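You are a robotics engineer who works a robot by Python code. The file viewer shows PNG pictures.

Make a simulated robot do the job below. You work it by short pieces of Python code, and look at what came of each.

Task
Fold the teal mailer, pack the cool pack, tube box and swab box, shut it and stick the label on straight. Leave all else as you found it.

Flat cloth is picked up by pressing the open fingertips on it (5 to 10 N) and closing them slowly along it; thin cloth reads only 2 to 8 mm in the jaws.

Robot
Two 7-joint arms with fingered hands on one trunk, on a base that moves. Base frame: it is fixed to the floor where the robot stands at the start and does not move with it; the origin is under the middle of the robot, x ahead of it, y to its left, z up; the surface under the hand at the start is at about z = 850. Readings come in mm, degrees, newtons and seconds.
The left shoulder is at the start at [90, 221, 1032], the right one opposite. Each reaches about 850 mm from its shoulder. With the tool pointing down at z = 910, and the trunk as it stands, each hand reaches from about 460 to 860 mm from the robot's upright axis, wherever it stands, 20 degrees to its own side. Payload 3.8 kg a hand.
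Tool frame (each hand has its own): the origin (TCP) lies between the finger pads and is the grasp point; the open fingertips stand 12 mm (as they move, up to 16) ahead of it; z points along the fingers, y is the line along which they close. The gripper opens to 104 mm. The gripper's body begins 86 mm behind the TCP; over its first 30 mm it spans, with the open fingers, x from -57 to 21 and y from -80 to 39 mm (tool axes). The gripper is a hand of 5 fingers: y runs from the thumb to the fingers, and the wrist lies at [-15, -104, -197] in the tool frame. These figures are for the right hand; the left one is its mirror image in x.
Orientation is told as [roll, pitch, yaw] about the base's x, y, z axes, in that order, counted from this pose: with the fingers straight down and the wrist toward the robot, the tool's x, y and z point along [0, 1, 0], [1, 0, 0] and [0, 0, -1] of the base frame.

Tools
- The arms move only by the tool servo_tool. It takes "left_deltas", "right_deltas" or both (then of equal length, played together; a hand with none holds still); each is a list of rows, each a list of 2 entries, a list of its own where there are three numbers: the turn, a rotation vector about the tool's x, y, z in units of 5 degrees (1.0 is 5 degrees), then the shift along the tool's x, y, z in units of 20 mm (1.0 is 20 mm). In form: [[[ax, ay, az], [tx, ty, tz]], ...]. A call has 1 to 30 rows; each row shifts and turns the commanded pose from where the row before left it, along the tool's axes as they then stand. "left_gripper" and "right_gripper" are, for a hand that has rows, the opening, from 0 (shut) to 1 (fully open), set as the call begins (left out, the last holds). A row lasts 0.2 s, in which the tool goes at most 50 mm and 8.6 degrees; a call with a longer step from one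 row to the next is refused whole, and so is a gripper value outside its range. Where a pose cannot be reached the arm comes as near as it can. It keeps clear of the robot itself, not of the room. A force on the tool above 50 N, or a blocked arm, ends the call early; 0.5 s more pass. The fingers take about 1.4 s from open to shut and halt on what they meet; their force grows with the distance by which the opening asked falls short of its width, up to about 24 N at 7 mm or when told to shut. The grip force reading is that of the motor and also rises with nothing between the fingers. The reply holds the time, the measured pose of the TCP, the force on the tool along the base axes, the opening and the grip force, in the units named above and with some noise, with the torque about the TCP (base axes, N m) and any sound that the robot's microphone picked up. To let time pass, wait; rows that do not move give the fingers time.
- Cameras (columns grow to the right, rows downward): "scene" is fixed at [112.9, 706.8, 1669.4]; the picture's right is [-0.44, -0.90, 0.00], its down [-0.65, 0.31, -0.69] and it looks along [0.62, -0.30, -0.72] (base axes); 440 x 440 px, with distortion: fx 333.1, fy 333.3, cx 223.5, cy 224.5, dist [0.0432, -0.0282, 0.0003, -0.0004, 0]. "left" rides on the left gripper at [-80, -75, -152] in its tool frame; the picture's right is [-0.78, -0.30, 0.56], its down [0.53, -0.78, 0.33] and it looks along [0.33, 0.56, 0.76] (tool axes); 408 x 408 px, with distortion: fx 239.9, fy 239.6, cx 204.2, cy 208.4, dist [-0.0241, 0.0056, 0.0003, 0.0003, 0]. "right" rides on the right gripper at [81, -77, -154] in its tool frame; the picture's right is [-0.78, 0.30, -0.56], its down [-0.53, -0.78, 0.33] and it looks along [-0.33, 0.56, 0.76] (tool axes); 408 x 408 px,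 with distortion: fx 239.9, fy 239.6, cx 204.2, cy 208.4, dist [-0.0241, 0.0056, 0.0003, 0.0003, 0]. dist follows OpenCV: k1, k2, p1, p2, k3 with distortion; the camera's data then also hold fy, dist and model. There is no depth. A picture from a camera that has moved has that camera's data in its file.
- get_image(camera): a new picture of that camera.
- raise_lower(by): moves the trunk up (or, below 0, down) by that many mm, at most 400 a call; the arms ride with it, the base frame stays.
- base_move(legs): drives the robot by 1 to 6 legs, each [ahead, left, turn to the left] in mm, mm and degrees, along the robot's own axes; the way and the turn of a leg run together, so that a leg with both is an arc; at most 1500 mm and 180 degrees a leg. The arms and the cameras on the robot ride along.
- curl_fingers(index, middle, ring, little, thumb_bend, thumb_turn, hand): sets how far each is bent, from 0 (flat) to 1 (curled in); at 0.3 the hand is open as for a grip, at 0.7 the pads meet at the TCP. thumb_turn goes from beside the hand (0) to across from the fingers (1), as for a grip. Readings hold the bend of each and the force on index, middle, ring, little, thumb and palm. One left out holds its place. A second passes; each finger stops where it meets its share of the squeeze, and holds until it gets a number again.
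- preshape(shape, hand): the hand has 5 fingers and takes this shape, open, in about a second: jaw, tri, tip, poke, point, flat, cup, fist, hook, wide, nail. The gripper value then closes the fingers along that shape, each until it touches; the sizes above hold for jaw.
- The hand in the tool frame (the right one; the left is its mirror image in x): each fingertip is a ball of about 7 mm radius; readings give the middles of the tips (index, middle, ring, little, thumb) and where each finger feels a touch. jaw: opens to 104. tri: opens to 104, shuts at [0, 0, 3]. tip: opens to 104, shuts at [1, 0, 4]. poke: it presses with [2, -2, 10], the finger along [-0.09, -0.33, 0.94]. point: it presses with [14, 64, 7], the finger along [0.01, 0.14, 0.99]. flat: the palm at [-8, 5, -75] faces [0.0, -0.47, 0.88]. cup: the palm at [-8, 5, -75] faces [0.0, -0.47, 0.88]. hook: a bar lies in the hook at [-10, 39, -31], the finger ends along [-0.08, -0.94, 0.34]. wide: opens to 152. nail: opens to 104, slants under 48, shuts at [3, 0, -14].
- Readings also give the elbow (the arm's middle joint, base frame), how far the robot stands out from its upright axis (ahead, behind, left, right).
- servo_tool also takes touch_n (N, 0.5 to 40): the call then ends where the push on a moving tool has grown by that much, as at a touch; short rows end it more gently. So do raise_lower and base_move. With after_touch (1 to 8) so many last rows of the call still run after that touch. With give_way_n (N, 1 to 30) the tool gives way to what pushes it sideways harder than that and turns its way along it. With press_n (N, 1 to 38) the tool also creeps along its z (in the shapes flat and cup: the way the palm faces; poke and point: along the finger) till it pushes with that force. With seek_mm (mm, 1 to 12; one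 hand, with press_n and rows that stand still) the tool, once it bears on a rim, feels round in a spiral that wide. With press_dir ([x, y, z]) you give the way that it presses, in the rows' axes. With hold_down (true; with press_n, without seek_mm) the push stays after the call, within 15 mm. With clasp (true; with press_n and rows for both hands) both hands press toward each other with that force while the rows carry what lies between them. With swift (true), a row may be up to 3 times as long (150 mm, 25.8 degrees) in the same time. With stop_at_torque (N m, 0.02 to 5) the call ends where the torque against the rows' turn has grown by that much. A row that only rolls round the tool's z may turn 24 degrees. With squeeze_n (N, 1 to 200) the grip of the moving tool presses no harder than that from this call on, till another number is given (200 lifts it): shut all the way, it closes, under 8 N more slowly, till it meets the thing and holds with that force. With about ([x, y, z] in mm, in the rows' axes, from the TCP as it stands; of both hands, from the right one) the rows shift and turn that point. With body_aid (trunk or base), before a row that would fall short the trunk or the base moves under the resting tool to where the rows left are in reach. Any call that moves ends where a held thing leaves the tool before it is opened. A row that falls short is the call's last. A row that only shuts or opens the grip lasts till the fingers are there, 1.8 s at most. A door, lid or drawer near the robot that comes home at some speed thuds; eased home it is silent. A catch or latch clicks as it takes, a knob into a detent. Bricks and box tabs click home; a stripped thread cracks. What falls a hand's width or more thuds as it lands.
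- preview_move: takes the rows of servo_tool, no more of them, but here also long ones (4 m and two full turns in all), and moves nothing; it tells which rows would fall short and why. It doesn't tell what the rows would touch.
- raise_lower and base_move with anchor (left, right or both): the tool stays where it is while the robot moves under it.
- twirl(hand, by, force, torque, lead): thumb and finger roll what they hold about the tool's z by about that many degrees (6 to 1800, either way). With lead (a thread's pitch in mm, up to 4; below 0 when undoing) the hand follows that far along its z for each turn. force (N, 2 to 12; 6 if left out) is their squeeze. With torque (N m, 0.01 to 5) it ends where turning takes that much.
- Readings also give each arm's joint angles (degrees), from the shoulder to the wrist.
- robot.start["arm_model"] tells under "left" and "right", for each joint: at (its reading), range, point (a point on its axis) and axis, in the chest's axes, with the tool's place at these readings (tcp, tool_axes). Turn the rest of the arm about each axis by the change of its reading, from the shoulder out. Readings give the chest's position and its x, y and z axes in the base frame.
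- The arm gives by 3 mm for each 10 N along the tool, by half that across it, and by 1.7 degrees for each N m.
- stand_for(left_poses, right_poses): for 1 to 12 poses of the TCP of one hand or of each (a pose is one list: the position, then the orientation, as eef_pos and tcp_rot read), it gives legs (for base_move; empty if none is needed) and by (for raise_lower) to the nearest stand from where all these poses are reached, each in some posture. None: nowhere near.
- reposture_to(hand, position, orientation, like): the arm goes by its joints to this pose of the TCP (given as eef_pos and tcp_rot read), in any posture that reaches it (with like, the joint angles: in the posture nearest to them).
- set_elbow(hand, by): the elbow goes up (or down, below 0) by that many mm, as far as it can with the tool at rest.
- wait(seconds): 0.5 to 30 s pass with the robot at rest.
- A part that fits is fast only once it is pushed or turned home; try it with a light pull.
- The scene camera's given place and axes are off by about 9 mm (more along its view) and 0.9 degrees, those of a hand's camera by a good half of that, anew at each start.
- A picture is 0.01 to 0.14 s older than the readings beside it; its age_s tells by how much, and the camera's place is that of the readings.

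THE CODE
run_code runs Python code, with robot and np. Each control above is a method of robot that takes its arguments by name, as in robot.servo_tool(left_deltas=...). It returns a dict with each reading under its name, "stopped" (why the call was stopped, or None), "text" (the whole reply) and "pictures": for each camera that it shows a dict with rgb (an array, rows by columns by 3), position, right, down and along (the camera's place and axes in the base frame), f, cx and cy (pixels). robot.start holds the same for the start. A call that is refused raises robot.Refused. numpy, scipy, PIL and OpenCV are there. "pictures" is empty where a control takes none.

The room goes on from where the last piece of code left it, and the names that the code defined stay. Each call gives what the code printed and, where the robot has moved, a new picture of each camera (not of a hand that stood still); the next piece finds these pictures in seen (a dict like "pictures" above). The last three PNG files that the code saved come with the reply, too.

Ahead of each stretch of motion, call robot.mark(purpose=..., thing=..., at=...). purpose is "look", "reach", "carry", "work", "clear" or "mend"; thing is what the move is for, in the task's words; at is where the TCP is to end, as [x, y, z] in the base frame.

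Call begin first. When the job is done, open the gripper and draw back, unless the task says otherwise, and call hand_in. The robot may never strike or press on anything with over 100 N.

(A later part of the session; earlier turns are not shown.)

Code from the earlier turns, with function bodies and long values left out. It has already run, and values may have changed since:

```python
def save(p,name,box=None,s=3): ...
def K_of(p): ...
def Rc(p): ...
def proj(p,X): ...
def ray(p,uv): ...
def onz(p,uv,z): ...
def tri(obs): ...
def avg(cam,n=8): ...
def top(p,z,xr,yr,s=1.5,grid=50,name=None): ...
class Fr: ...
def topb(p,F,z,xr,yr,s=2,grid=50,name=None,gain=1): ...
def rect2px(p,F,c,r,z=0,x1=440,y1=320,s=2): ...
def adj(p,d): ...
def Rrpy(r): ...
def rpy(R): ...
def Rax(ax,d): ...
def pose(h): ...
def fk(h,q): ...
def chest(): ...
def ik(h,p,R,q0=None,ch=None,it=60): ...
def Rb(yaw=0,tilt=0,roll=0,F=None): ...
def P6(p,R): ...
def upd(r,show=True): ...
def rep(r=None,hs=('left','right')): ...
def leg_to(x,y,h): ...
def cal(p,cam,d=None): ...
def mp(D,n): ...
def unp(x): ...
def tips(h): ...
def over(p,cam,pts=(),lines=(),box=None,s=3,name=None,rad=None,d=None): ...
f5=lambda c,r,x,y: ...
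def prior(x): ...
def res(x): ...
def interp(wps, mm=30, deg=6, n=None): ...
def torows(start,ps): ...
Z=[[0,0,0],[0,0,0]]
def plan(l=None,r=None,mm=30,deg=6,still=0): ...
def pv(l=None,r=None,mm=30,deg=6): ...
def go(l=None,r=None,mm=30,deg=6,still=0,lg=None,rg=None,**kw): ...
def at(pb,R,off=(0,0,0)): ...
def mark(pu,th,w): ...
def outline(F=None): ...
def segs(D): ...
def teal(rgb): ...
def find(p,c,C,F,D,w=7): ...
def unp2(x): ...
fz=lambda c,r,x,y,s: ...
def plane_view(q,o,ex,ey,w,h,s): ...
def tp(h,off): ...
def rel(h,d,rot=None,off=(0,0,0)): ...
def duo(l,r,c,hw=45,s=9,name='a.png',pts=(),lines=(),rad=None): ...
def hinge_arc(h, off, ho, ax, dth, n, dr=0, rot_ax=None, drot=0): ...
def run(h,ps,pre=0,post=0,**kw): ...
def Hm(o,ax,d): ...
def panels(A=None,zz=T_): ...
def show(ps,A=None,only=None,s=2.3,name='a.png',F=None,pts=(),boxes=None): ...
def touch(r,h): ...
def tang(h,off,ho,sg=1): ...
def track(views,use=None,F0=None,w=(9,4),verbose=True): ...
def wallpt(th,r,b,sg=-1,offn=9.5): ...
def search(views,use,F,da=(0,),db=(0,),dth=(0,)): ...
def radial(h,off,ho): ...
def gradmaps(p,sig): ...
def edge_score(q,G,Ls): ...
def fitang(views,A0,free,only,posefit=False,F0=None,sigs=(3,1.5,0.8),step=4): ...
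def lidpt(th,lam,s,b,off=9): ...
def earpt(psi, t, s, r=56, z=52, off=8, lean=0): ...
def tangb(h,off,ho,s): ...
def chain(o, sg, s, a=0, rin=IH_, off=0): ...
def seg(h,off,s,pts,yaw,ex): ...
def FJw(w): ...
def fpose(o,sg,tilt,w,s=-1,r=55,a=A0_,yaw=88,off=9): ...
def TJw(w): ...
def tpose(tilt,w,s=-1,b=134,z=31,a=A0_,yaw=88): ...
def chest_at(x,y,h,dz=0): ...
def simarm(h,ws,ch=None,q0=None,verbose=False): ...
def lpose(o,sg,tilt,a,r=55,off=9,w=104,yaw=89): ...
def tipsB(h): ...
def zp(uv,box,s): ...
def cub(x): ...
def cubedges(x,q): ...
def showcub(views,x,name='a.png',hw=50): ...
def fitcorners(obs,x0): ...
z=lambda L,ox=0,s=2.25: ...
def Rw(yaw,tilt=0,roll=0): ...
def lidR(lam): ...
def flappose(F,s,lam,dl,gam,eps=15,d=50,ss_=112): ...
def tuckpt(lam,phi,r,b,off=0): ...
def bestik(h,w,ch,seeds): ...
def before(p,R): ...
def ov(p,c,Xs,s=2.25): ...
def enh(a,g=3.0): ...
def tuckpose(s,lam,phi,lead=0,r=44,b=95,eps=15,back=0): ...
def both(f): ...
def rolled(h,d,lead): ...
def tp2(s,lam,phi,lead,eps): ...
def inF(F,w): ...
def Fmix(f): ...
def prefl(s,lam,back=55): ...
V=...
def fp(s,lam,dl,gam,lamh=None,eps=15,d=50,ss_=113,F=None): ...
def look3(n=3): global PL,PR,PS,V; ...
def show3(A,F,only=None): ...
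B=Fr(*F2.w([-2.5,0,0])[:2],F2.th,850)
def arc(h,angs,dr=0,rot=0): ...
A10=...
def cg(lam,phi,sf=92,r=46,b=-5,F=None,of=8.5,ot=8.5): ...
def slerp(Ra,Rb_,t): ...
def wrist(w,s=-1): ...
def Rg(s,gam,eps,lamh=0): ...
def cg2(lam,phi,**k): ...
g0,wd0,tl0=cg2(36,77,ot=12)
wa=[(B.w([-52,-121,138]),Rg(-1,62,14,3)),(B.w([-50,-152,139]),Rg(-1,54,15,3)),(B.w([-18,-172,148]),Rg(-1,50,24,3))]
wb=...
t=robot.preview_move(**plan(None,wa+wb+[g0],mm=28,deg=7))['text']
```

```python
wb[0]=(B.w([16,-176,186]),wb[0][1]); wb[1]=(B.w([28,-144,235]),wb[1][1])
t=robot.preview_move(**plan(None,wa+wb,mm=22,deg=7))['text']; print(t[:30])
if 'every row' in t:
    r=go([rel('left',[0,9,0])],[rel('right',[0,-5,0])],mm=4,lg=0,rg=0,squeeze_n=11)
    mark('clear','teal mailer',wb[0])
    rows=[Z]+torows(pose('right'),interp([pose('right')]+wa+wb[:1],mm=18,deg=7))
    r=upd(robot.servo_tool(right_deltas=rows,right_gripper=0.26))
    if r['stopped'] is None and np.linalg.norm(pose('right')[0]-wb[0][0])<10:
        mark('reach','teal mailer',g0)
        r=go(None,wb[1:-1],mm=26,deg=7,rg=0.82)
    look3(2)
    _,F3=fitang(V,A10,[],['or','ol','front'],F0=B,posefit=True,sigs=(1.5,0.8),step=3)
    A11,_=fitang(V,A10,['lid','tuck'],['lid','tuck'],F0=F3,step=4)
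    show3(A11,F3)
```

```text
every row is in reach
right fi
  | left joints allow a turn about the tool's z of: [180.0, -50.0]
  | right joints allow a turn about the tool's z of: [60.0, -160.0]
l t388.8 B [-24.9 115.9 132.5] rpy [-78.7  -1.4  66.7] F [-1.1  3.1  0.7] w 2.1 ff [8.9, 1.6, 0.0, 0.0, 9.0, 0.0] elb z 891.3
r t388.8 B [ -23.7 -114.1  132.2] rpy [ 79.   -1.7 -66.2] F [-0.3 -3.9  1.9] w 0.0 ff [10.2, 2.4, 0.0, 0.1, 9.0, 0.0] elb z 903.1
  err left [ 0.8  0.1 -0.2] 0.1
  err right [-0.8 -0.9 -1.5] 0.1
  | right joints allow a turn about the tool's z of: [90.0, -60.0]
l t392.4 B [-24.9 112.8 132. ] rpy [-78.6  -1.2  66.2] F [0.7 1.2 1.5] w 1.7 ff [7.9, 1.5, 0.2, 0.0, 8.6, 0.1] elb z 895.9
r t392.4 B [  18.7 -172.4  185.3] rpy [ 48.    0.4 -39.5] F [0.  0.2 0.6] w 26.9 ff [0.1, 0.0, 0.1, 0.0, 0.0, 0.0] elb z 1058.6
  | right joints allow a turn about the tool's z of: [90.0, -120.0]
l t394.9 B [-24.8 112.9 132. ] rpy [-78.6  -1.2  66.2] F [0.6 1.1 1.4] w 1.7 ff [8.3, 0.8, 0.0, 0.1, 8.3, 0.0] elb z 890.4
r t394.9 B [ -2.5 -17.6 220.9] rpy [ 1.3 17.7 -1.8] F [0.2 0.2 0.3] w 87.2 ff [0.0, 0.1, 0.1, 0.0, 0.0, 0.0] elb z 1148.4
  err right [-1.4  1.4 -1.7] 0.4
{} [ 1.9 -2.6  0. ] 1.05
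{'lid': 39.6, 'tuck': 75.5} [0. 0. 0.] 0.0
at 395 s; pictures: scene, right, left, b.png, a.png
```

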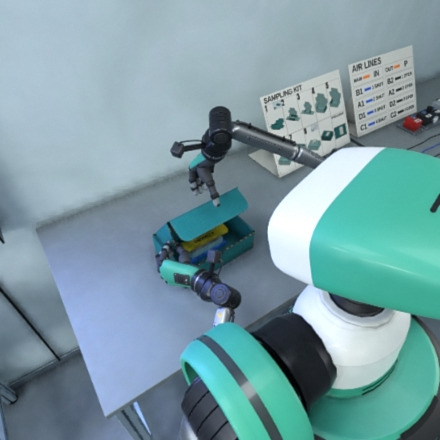

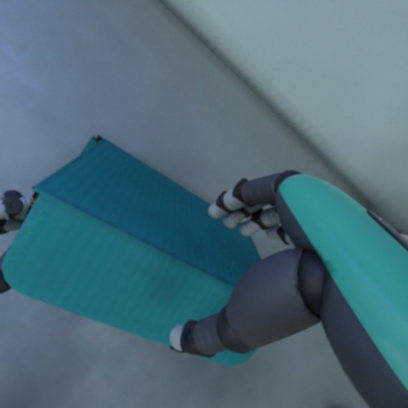

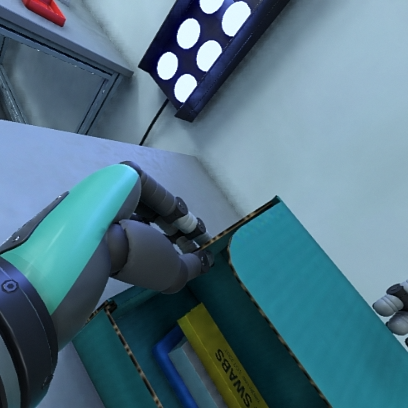

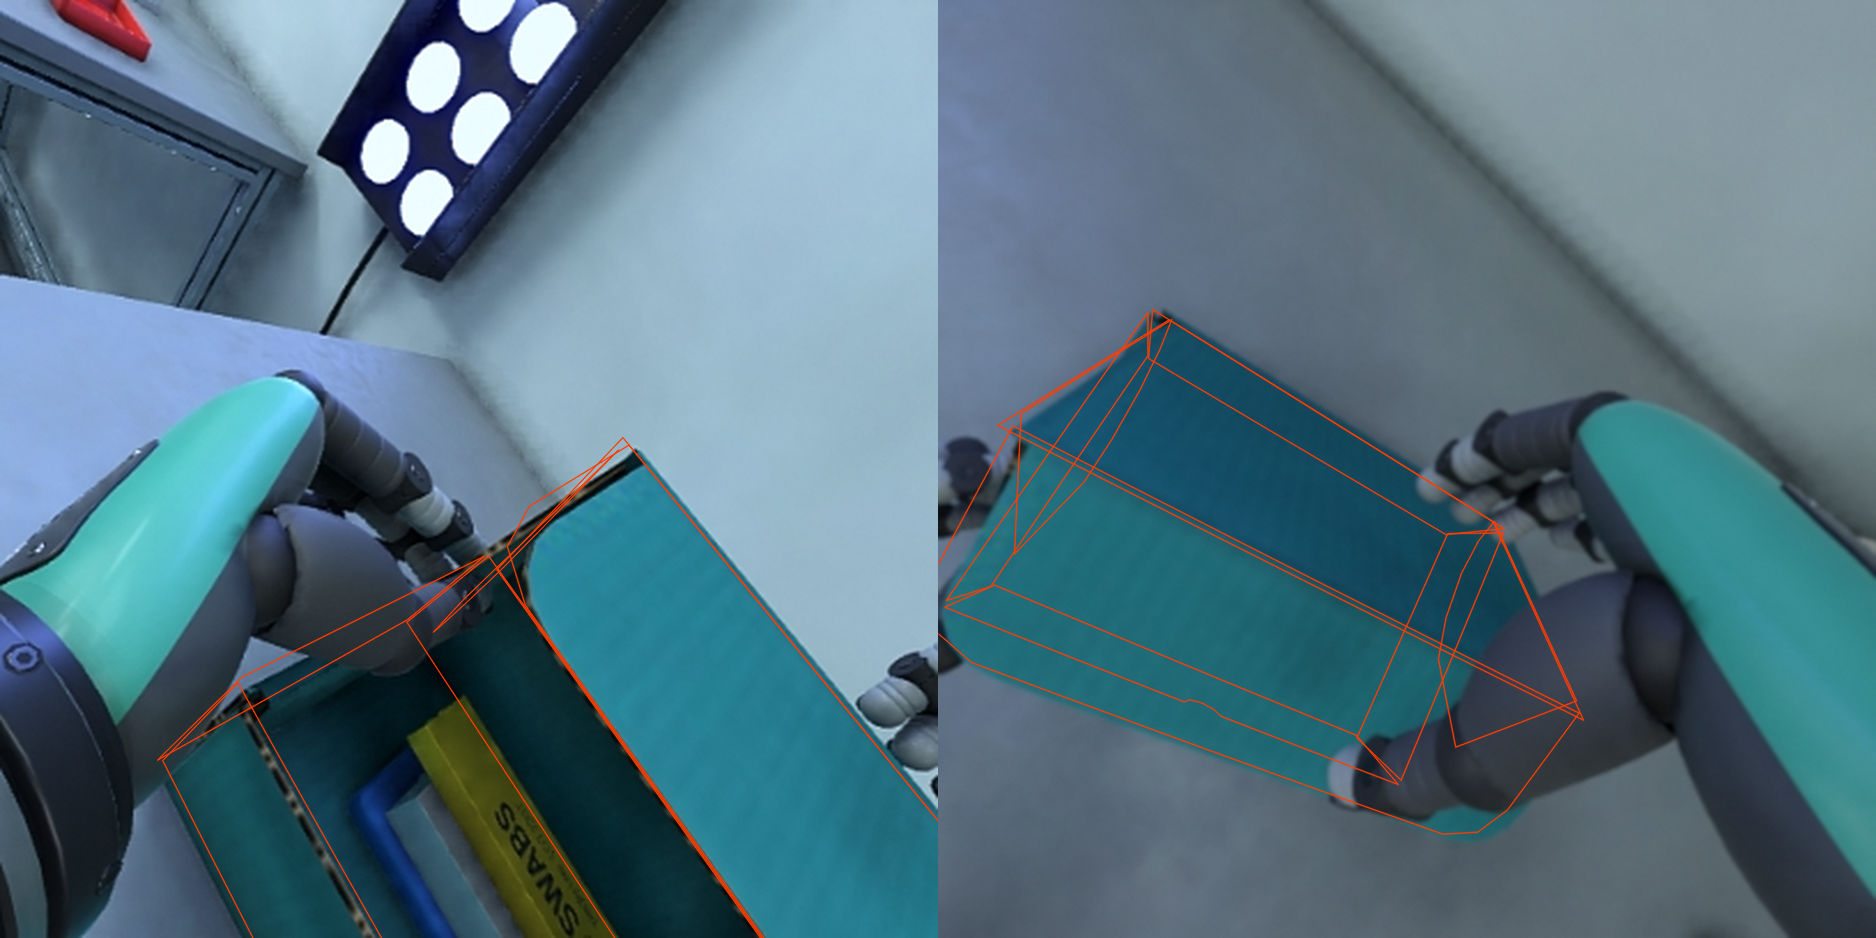

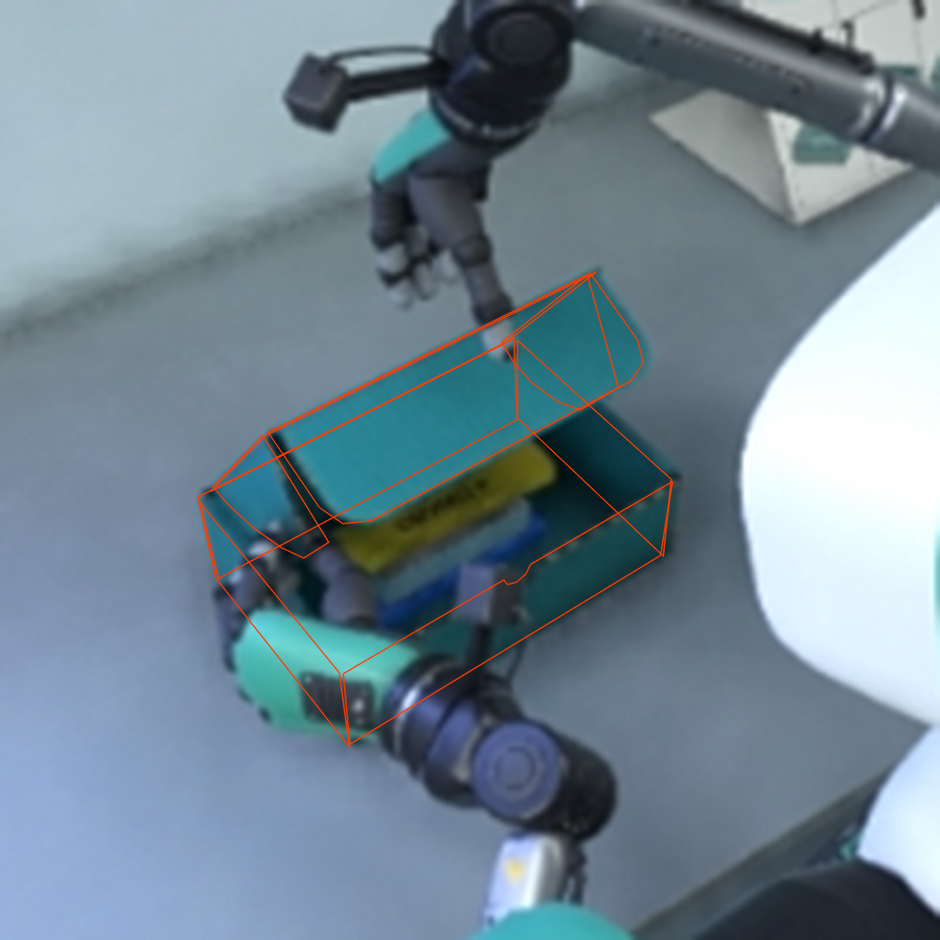

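```python
best=[]
for init in ([0,-5],[2,-8],[0,-10]):
    F0=Fr(*B.w([*init,0])[:2],B.th+0.5,850)
    A_,F_=fitang(V,dict(A11,dl=90,dr=90),['lid','tuck'],['lid','tuck','front','or'],F0=F0,posefit=True,sigs=(1.5,0.8),step=2); print('  ',np.round(B.l(F_.o),1),round(F_.th-B.th,2)); best.append((A_,F_))
A11,F3=best[1]
show3(A11,F3)
```

```text
{'lid': 39.6, 'tuck': 75.4} [ 1.9 -1.5  0. ] 0.34
   [ 1.9 -6.5  0. ] 0.84
{'lid': 39.6, 'tuck': 75.6} [0.1 1.6 0. ] 0.52
   [ 2.1 -6.4  0. ] 1.02
{'lid': 39.8, 'tuck': 75.1} [2.7 3.8 0. ] 0.89
   [ 2.7 -6.2  0. ] 1.39
at 395 s; pictures: b.png, a.png
```

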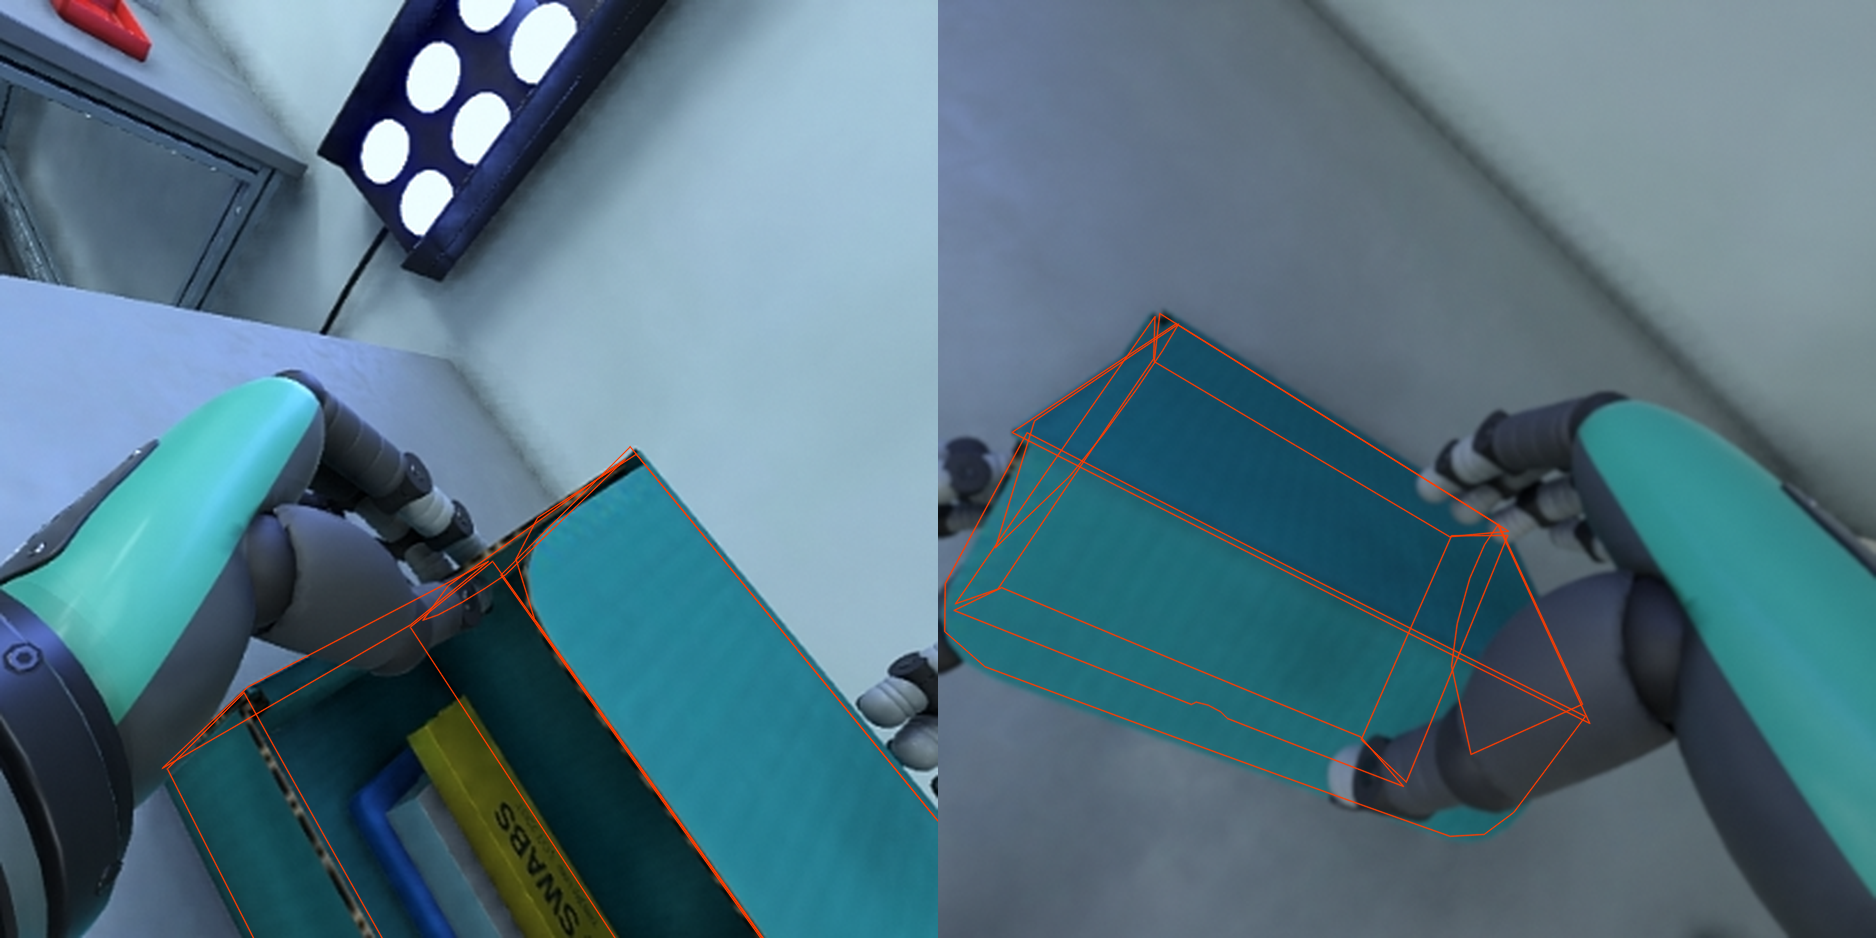

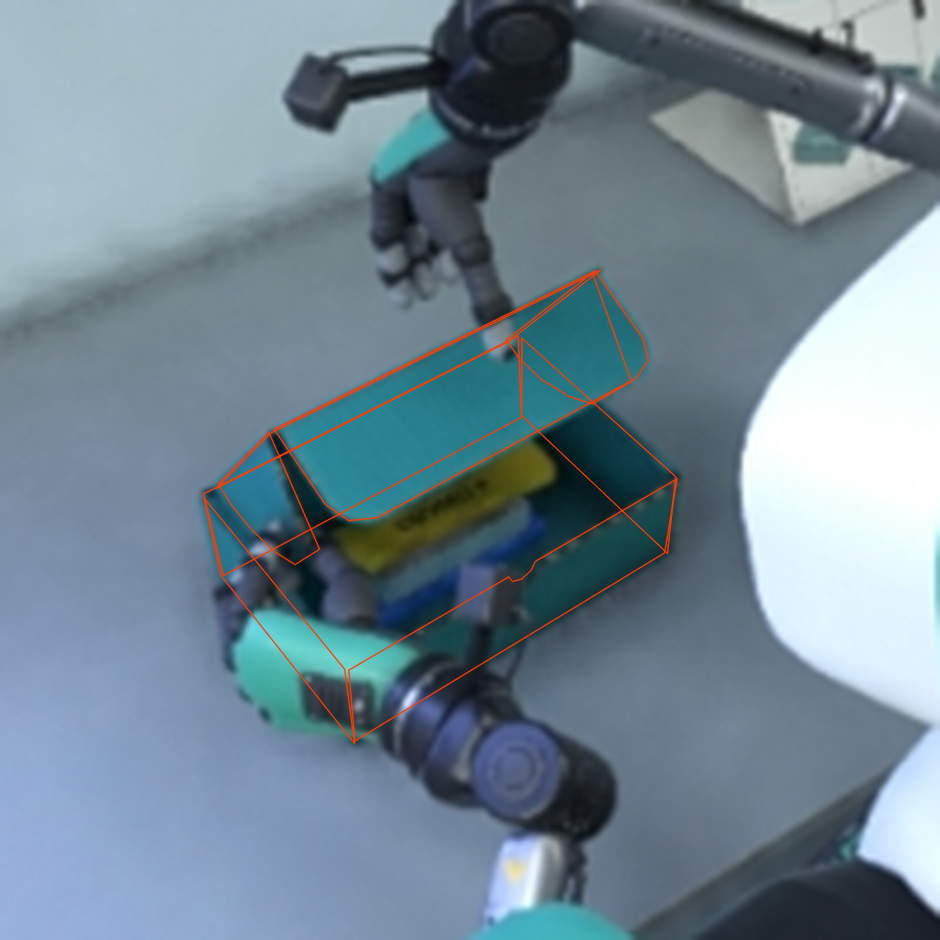

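```python
B=F3
g0,wd0,tl0=cg2(37.6,75.5,sf=98,r=50,ot=13.5,b=0); print(np.round(B.l(g0[0]),1),wd0,tl0)
wr=[(g0[0]+B.R@[5,0,13],g0[1]),g0]
pl,Rl=pose('left')
wl=[(B.w([-53,126,138]),Rg(1,62,14,3)),(B.w([-54,156,139]),Rg(1,55,15,3)),(B.w([-40,185,146]),Rg(1,50,20,3))]
t=robot.preview_move(**plan(wl,wr,mm=18,deg=7))['text']; print(t[:200])
if 'every row' in t:
    mark('reach','teal mailer',g0)
    r=go(None,wr,mm=9,deg=5)
    tipsB('right'); print(touch(r,'right'))
```

```text
[-14.7  -0.  182. ] 88.13839467361916 -19.95323433572683
every row is in reach
left fingertips at the last pose, as now bent (base frame): [[676.0, 630.0, 1000.0], [670.0, 633.0, 985.0], [663.0, 635.0, 971.0], [650.0, 644.0, 959.0], [666.0, 619.0, 995.0]]
r
  | right joints allow a turn about the tool's z of: [90.0, -120.0]
l t396.2 B [-24.6 119.8 131.5] rpy [-78.5  -1.2  65.2] F [0.2 1.  0.7] w 1.6 ff [9.1, 0.4, 0.0, 0.1, 8.8, 0.0] elb z 891.7
r t396.2 B [-12.6  -2.5 183.2] rpy [-0.  19.9 -0.4] F [ 0.2 -0.2  0.1] w 87.2 ff [0.2, 0.2, 0.0, 0.0, 0.1, 0.0] elb z 1147.2
  err right [ 2.1 -2.5  1.2] 0.4
[[32.4, 2.7, 162.2], [33.1, -14.4, 162.4], [33.5, -30.0, 164.7], [41.0, -45.4, 181.3], [-61.3, -2.2, 197.4]] [0.37, 0.37, 0.38, 0.37, 0.36, 0.98]
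[]
at 396 s; pictures: scene, right
```

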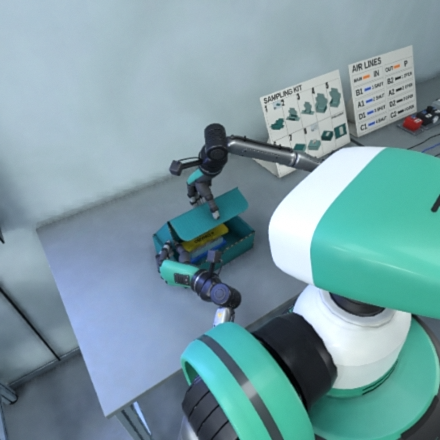

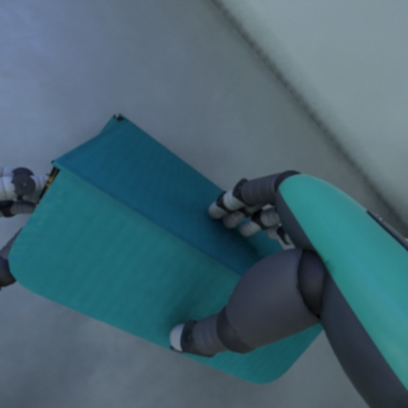

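```python
mark('clear','teal mailer',wl[-1])
b1=interp([pose('left')]+wl,mm=17,deg=7)
b2=interp([pose('right'),rel('right',[-2.4,0,-1.8])],n=2)
rows=dict(left_deltas=[Z]*2+torows(pose('left'),b1),right_deltas=torows(pose('right'),b2)+[Z]*len(b1))
r=upd(robot.servo_tool(**rows,left_gripper=0.26))
tipsB('right'); print(touch(r,'right'))
look3(3)
A12,F4=fitang(V,A11,['lid','tuck'],['lid','tuck','front','or','ol'],F0=B,posefit=True,sigs=(1.5,0.8),step=2)
show3(A12,F4)
```

```text
| left joints allow a turn about the tool's z of: [170.0, -10.0]
  | right joints allow a turn about the tool's z of: [100.0, -130.0]
l t398.1 B [-39.  186.7 148. ] rpy [-72.7  -2.3  49.4] F [-0.3  0.2 -0.7] w 28.6 ff [0.0, 0.0, 0.0, 0.0, 0.0, 0.0] elb z 958.5
r t398.1 B [-15.4  -0.  182.4] rpy [ 0.  19.9 -0.3] F [0.7 0.7 1.1] w 86.7 ff [0.7, 0.8, 0.1, 0.1, 0.0, 0.0] elb z 1142.1
[[30.5, 5.7, 161.1], [30.3, -11.8, 161.6], [30.7, -27.4, 163.9], [38.2, -42.7, 180.5], [-64.2, 0.2, 196.6]] [0.37, 0.37, 0.38, 0.37, 0.36, 0.98]
['right_touch: [[5.4, 47.0, 8.8], [-12.3, 47.9, 10.3], -, -, -]']
{'lid': 40.1, 'tuck': 74.0} [-1.  -0.6  0. ] 0.54
at 398 s; pictures: scene, right, left, b.png, a.png
```

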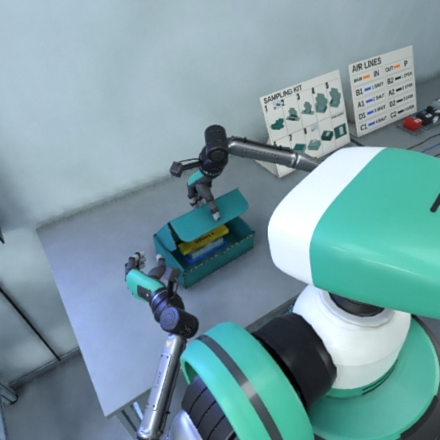

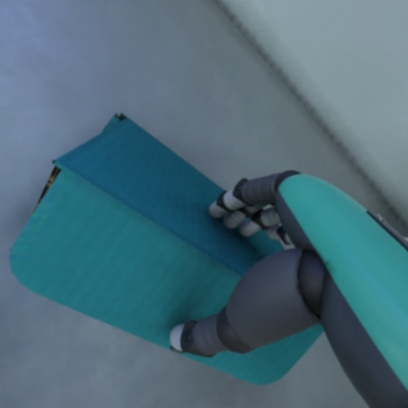

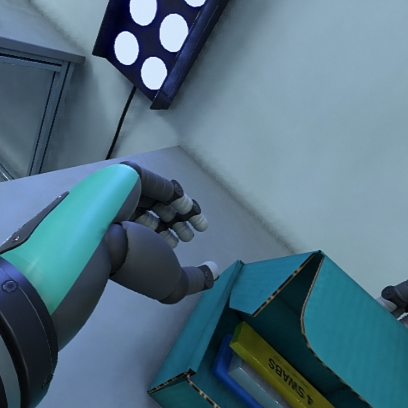

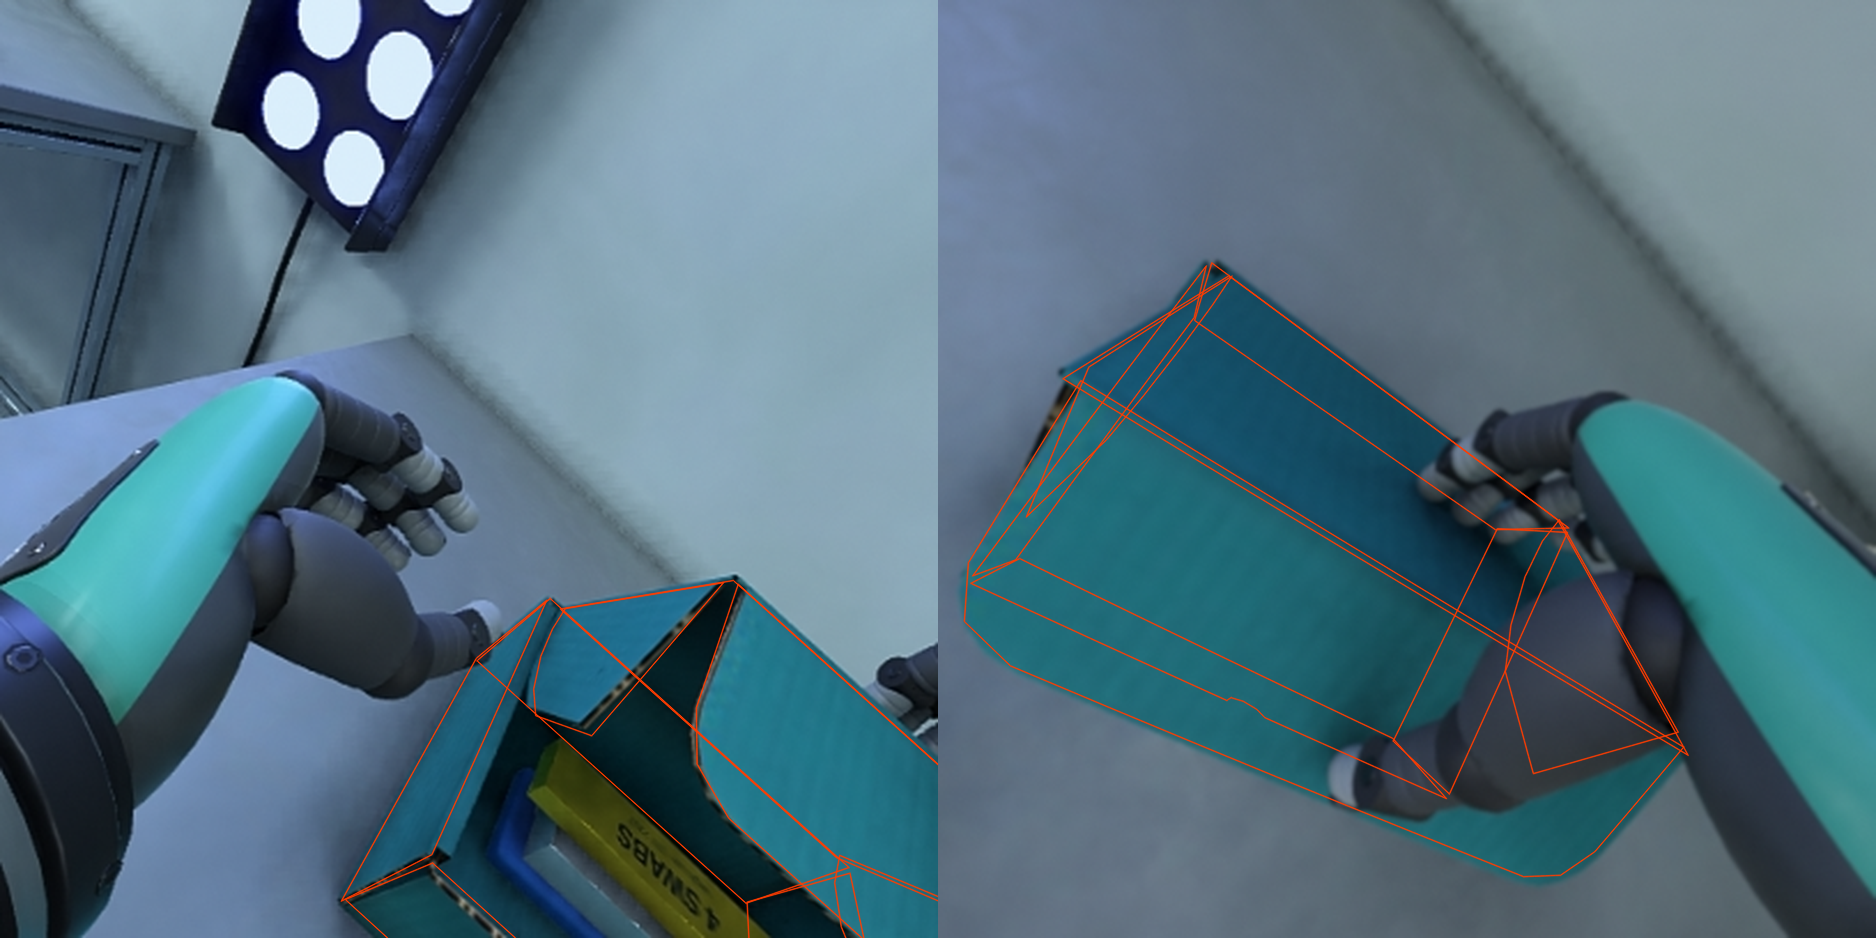

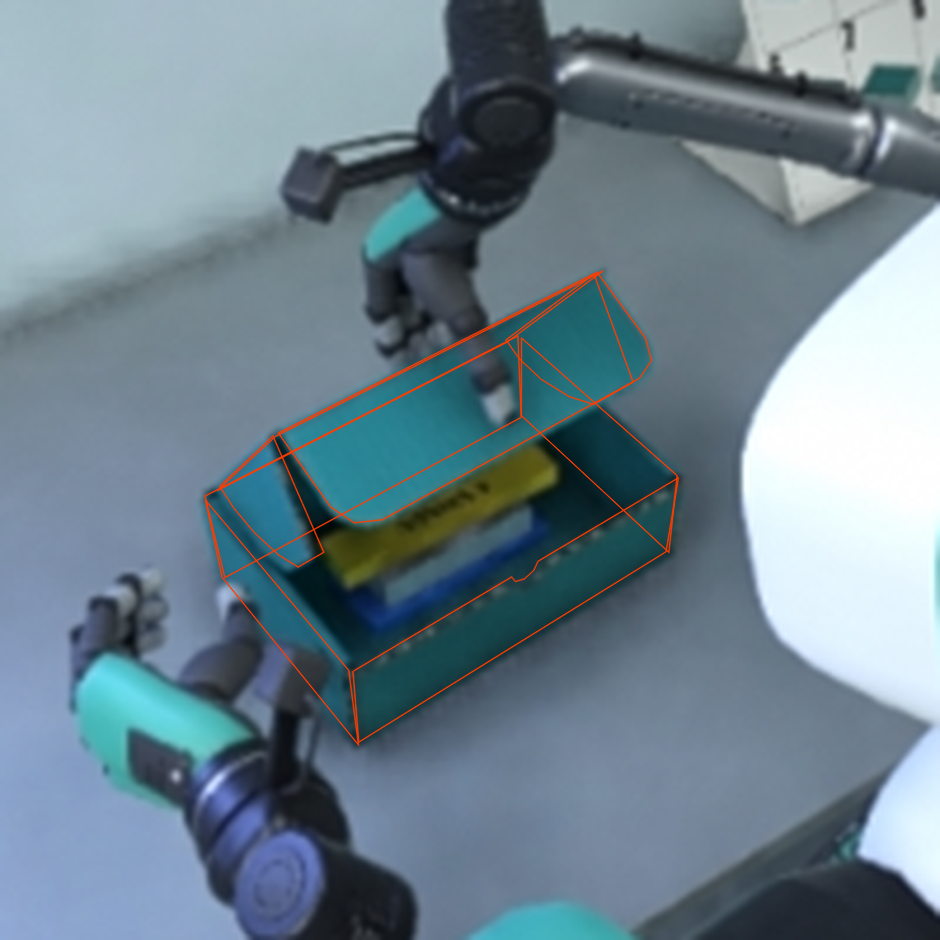

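```python
from scipy.optimize import brentq
B=F4
def cgD(lam,phi,wd,r=51,b=0):
    sf=brentq(lambda s:cg(lam,phi,sf=s,r=r,b=b,of=7.8,ot=8.2)[1]-wd,40,150)
    w,_,tl=cg(lam,phi,sf=sf,r=r,b=b,of=7.8,ot=8.2); return w,sf,tl
tipsB('right')
ws=[]
for q in [(41,78),(45,84),(49,89),(54,92),(59,92)]:
    w,sf,tl=cgD(*q,86.7); ws.append(w); print(q,np.round(B.l(w[0]),1),round(sf,1),round(tl,1))
t=robot.preview_move(**plan(None,ws,mm=8,deg=3.5))['text']; print(t[:100])
if 'every row' in t:
    mark('work','teal mailer',ws[-1])
    r=go(None,ws,mm=8,deg=3.5)
    tipsB('right'); print(touch(r,'right'))
    look3(3)
    A13,F5=fitang(V,dict(A12,lid=62,tuck=92),['lid','tuck'],['lid','tuck','front','or','ol'],F0=B,posefit=True,sigs=(2,1.5,0.8),step=3)
    show3(A13,F5)
```

```text
[[31.5, 6.0, 161.1], [31.1, -11.5, 161.6], [31.4, -27.1, 163.9], [38.8, -42.5, 180.5], [-63.2, 1.4, 196.6]] [0.37, 0.37, 0.38, 0.37, 0.36, 0.98]
(41, 78) [-18.8  -0.  170.7] 94.3 -14.4
(45, 84) [-22.4   0.  159.4] 90.3 -9.2
(49, 89) [-25.1   0.  148.7] 86.6 -4.5
(54, 92) [-29.    0.  137.2] 84.2 0.8
(59, 92) [-33.7   0.  127. ] 84.2 5.8
every row is in reach
right fingertips at the last pose, as now bent (base frame): [[759.0, 462.0, 9
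  | right joints allow a turn about the tool's z of: [100.0, -230.0]
l t400.2 B [-36.7 187.2 148.3] rpy [-72.7  -2.3  49. ] F [ 0.4  0.  -0.5] w 28.6 ff [0.1, 0.1, 0.0, 0.1, 0.1, 0.0] elb z 959.8
r t400.2 B [-3.470e+01 -1.000e-01  1.276e+02] rpy [-0.1 -5.8  0.2] F [-0.9 -0.6  2.3] w 84.8 ff [1.0, 0.7, 0.0, 0.1, 1.9, 0.1] elb z 1110.6
  err right [-1.  -0.1  0.6] 0.2
[[15.9, 6.0, 128.3], [15.6, -11.5, 128.7], [15.1, -27.1, 131.0], [14.8, -42.4, 149.3], [-84.8, -0.2, 119.3]] [0.37, 0.37, 0.38, 0.37, 0.38, 0.98]
['right_touch: [[5.7, 45.3, 9.0], [-10.0, 45.7, 9.0], -, -, [0.3, -45.9, 7.1]]']
{'lid': 61.7, 'tuck': 87.8} [-0.2  0.9  0. ] -0.19
at 400 s; pictures: scene, right, b.png, a.png
```

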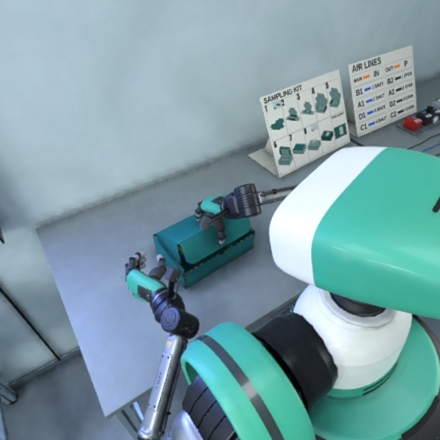

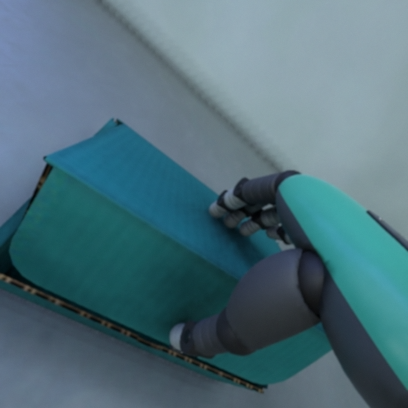

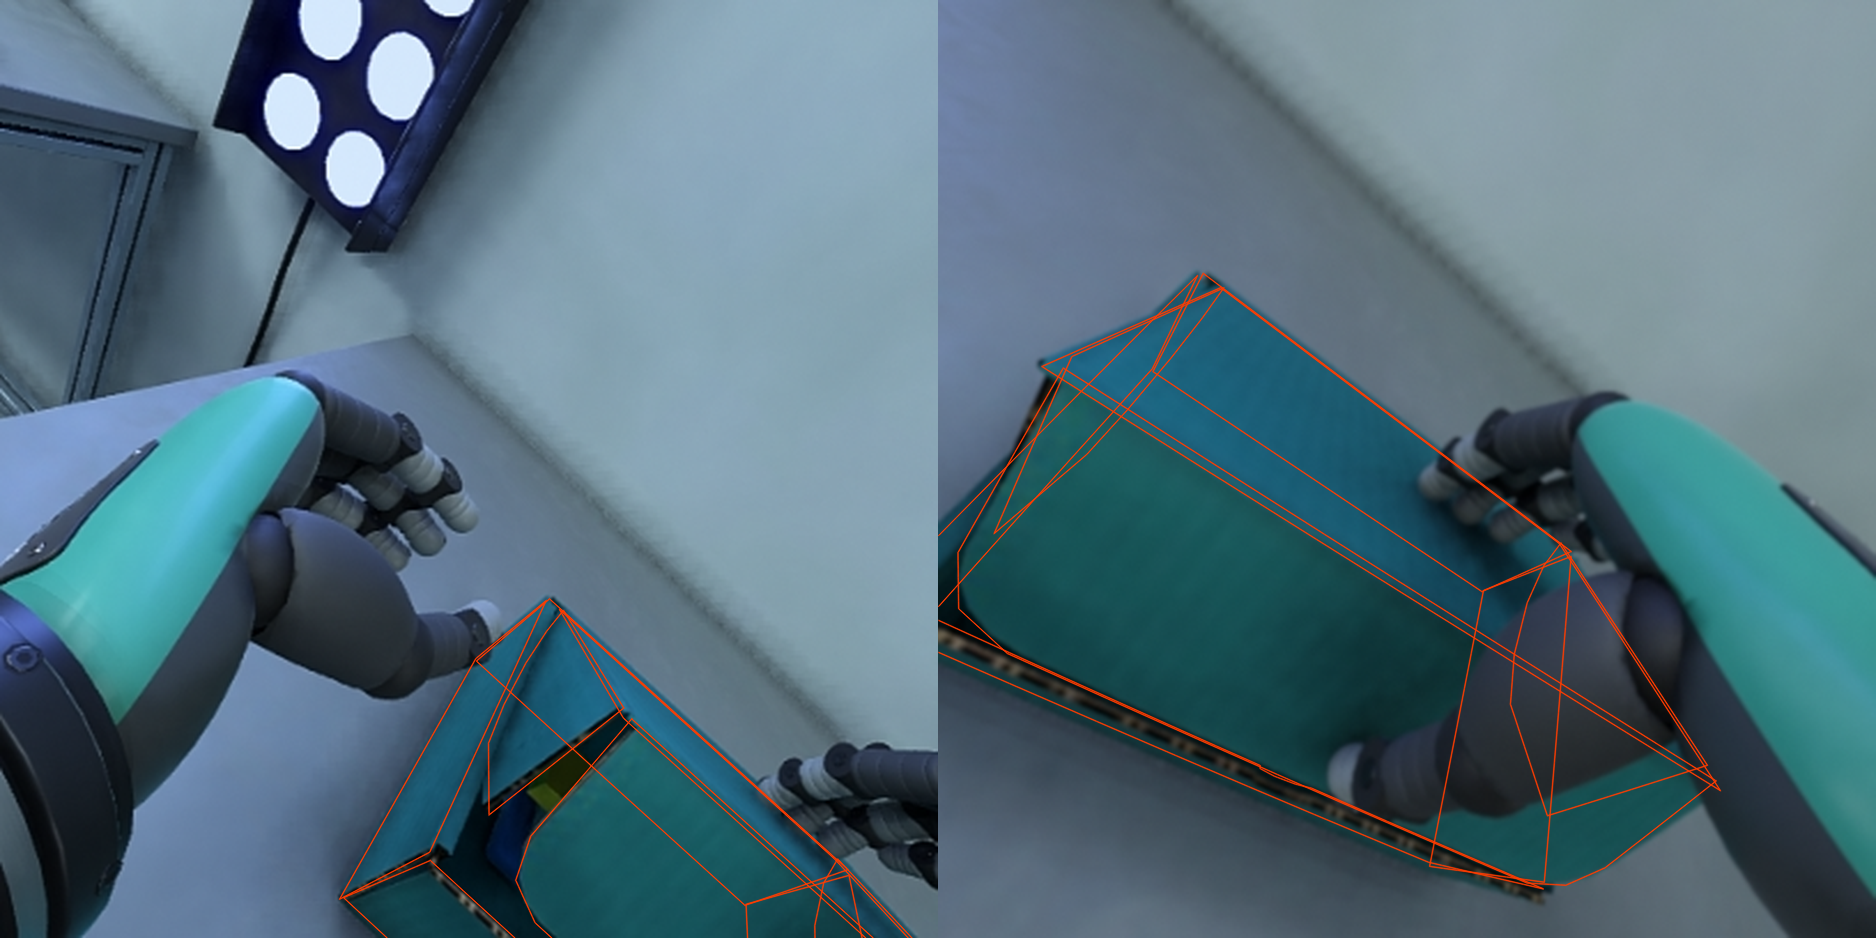

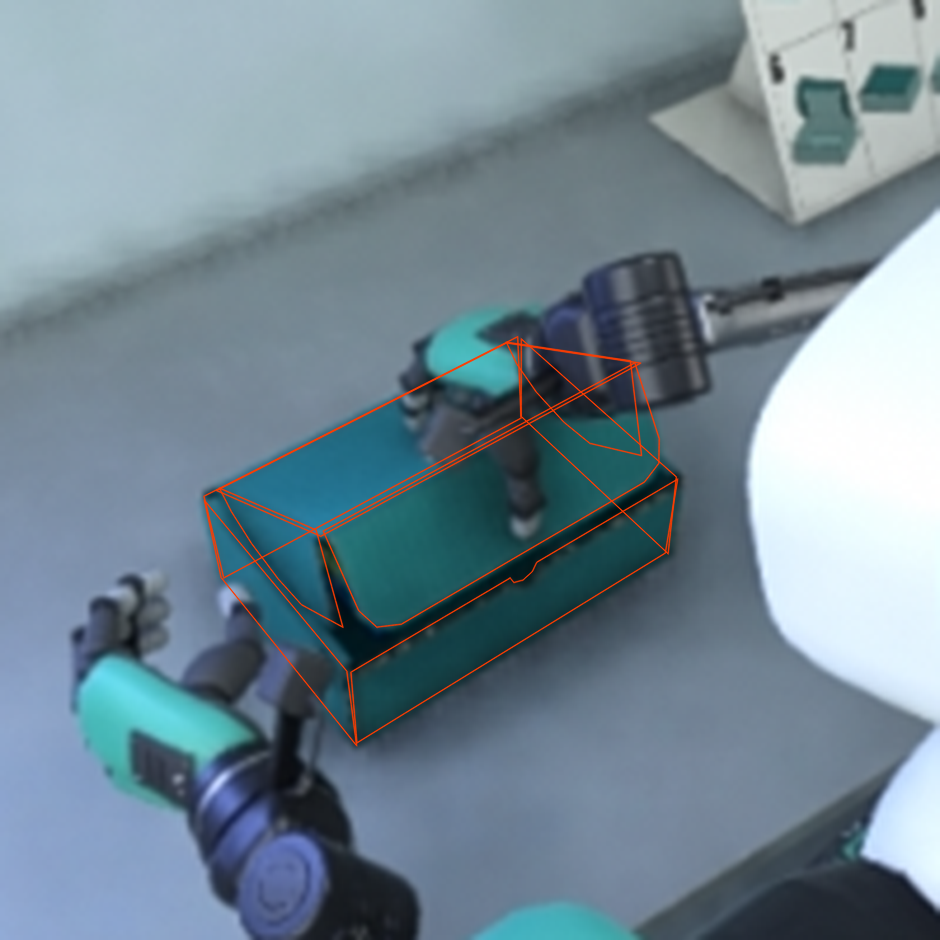

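```python
B=F5
r=upd(robot.curl_fingers(hand='right',thumb_bend=0.48))
tipsB('right'); print(touch(r,'right'))
look3(3)
A14,F6=fitang(V,dict(A13,tuck=103),['lid','tuck'],['lid','tuck','front','or','ol'],F0=B,posefit=True,sigs=(2,1.5,0.8),step=3)
show3(A14,F6)
```

```text
| left_mean force: [0.12, 0.04, 0.0]
  | right_mean force: [-1.07, -0.93, 2.53]
l t401.1 B [-37.  186.1 148.4] rpy [-72.7  -2.3  49.2] F [-0.6  0.5 -0.3] w 28.6 ff [0.0, 0.1, 0.0, 0.0, 0.0, 0.0] elb z 959.8
r t401.1 B [-34.9  -1.2 127.5] rpy [-0.1 -5.9  0.2] F [-1.1 -0.7  3.3] w 81.3 ff [1.7, 1.7, 0.0, 0.0, 2.0, 0.0] elb z 1110.6
[[15.7, 4.9, 128.3], [15.4, -12.6, 128.7], [14.9, -28.2, 131.0], [14.6, -43.5, 149.3], [-80.5, -0.4, 120.1]] [0.37, 0.37, 0.38, 0.37, 0.41, 0.98]
['right_touch: [[5.5, 46.2, 9.6], [-10.5, 46.7, 8.6], -, -, [1.1, -40.8, 6.2]]']
{'lid': 62.1, 'tuck': 94.0} [ 1.4 -0.7  0. ] -0.03
at 401 s; pictures: scene, right, b.png, a.png
```

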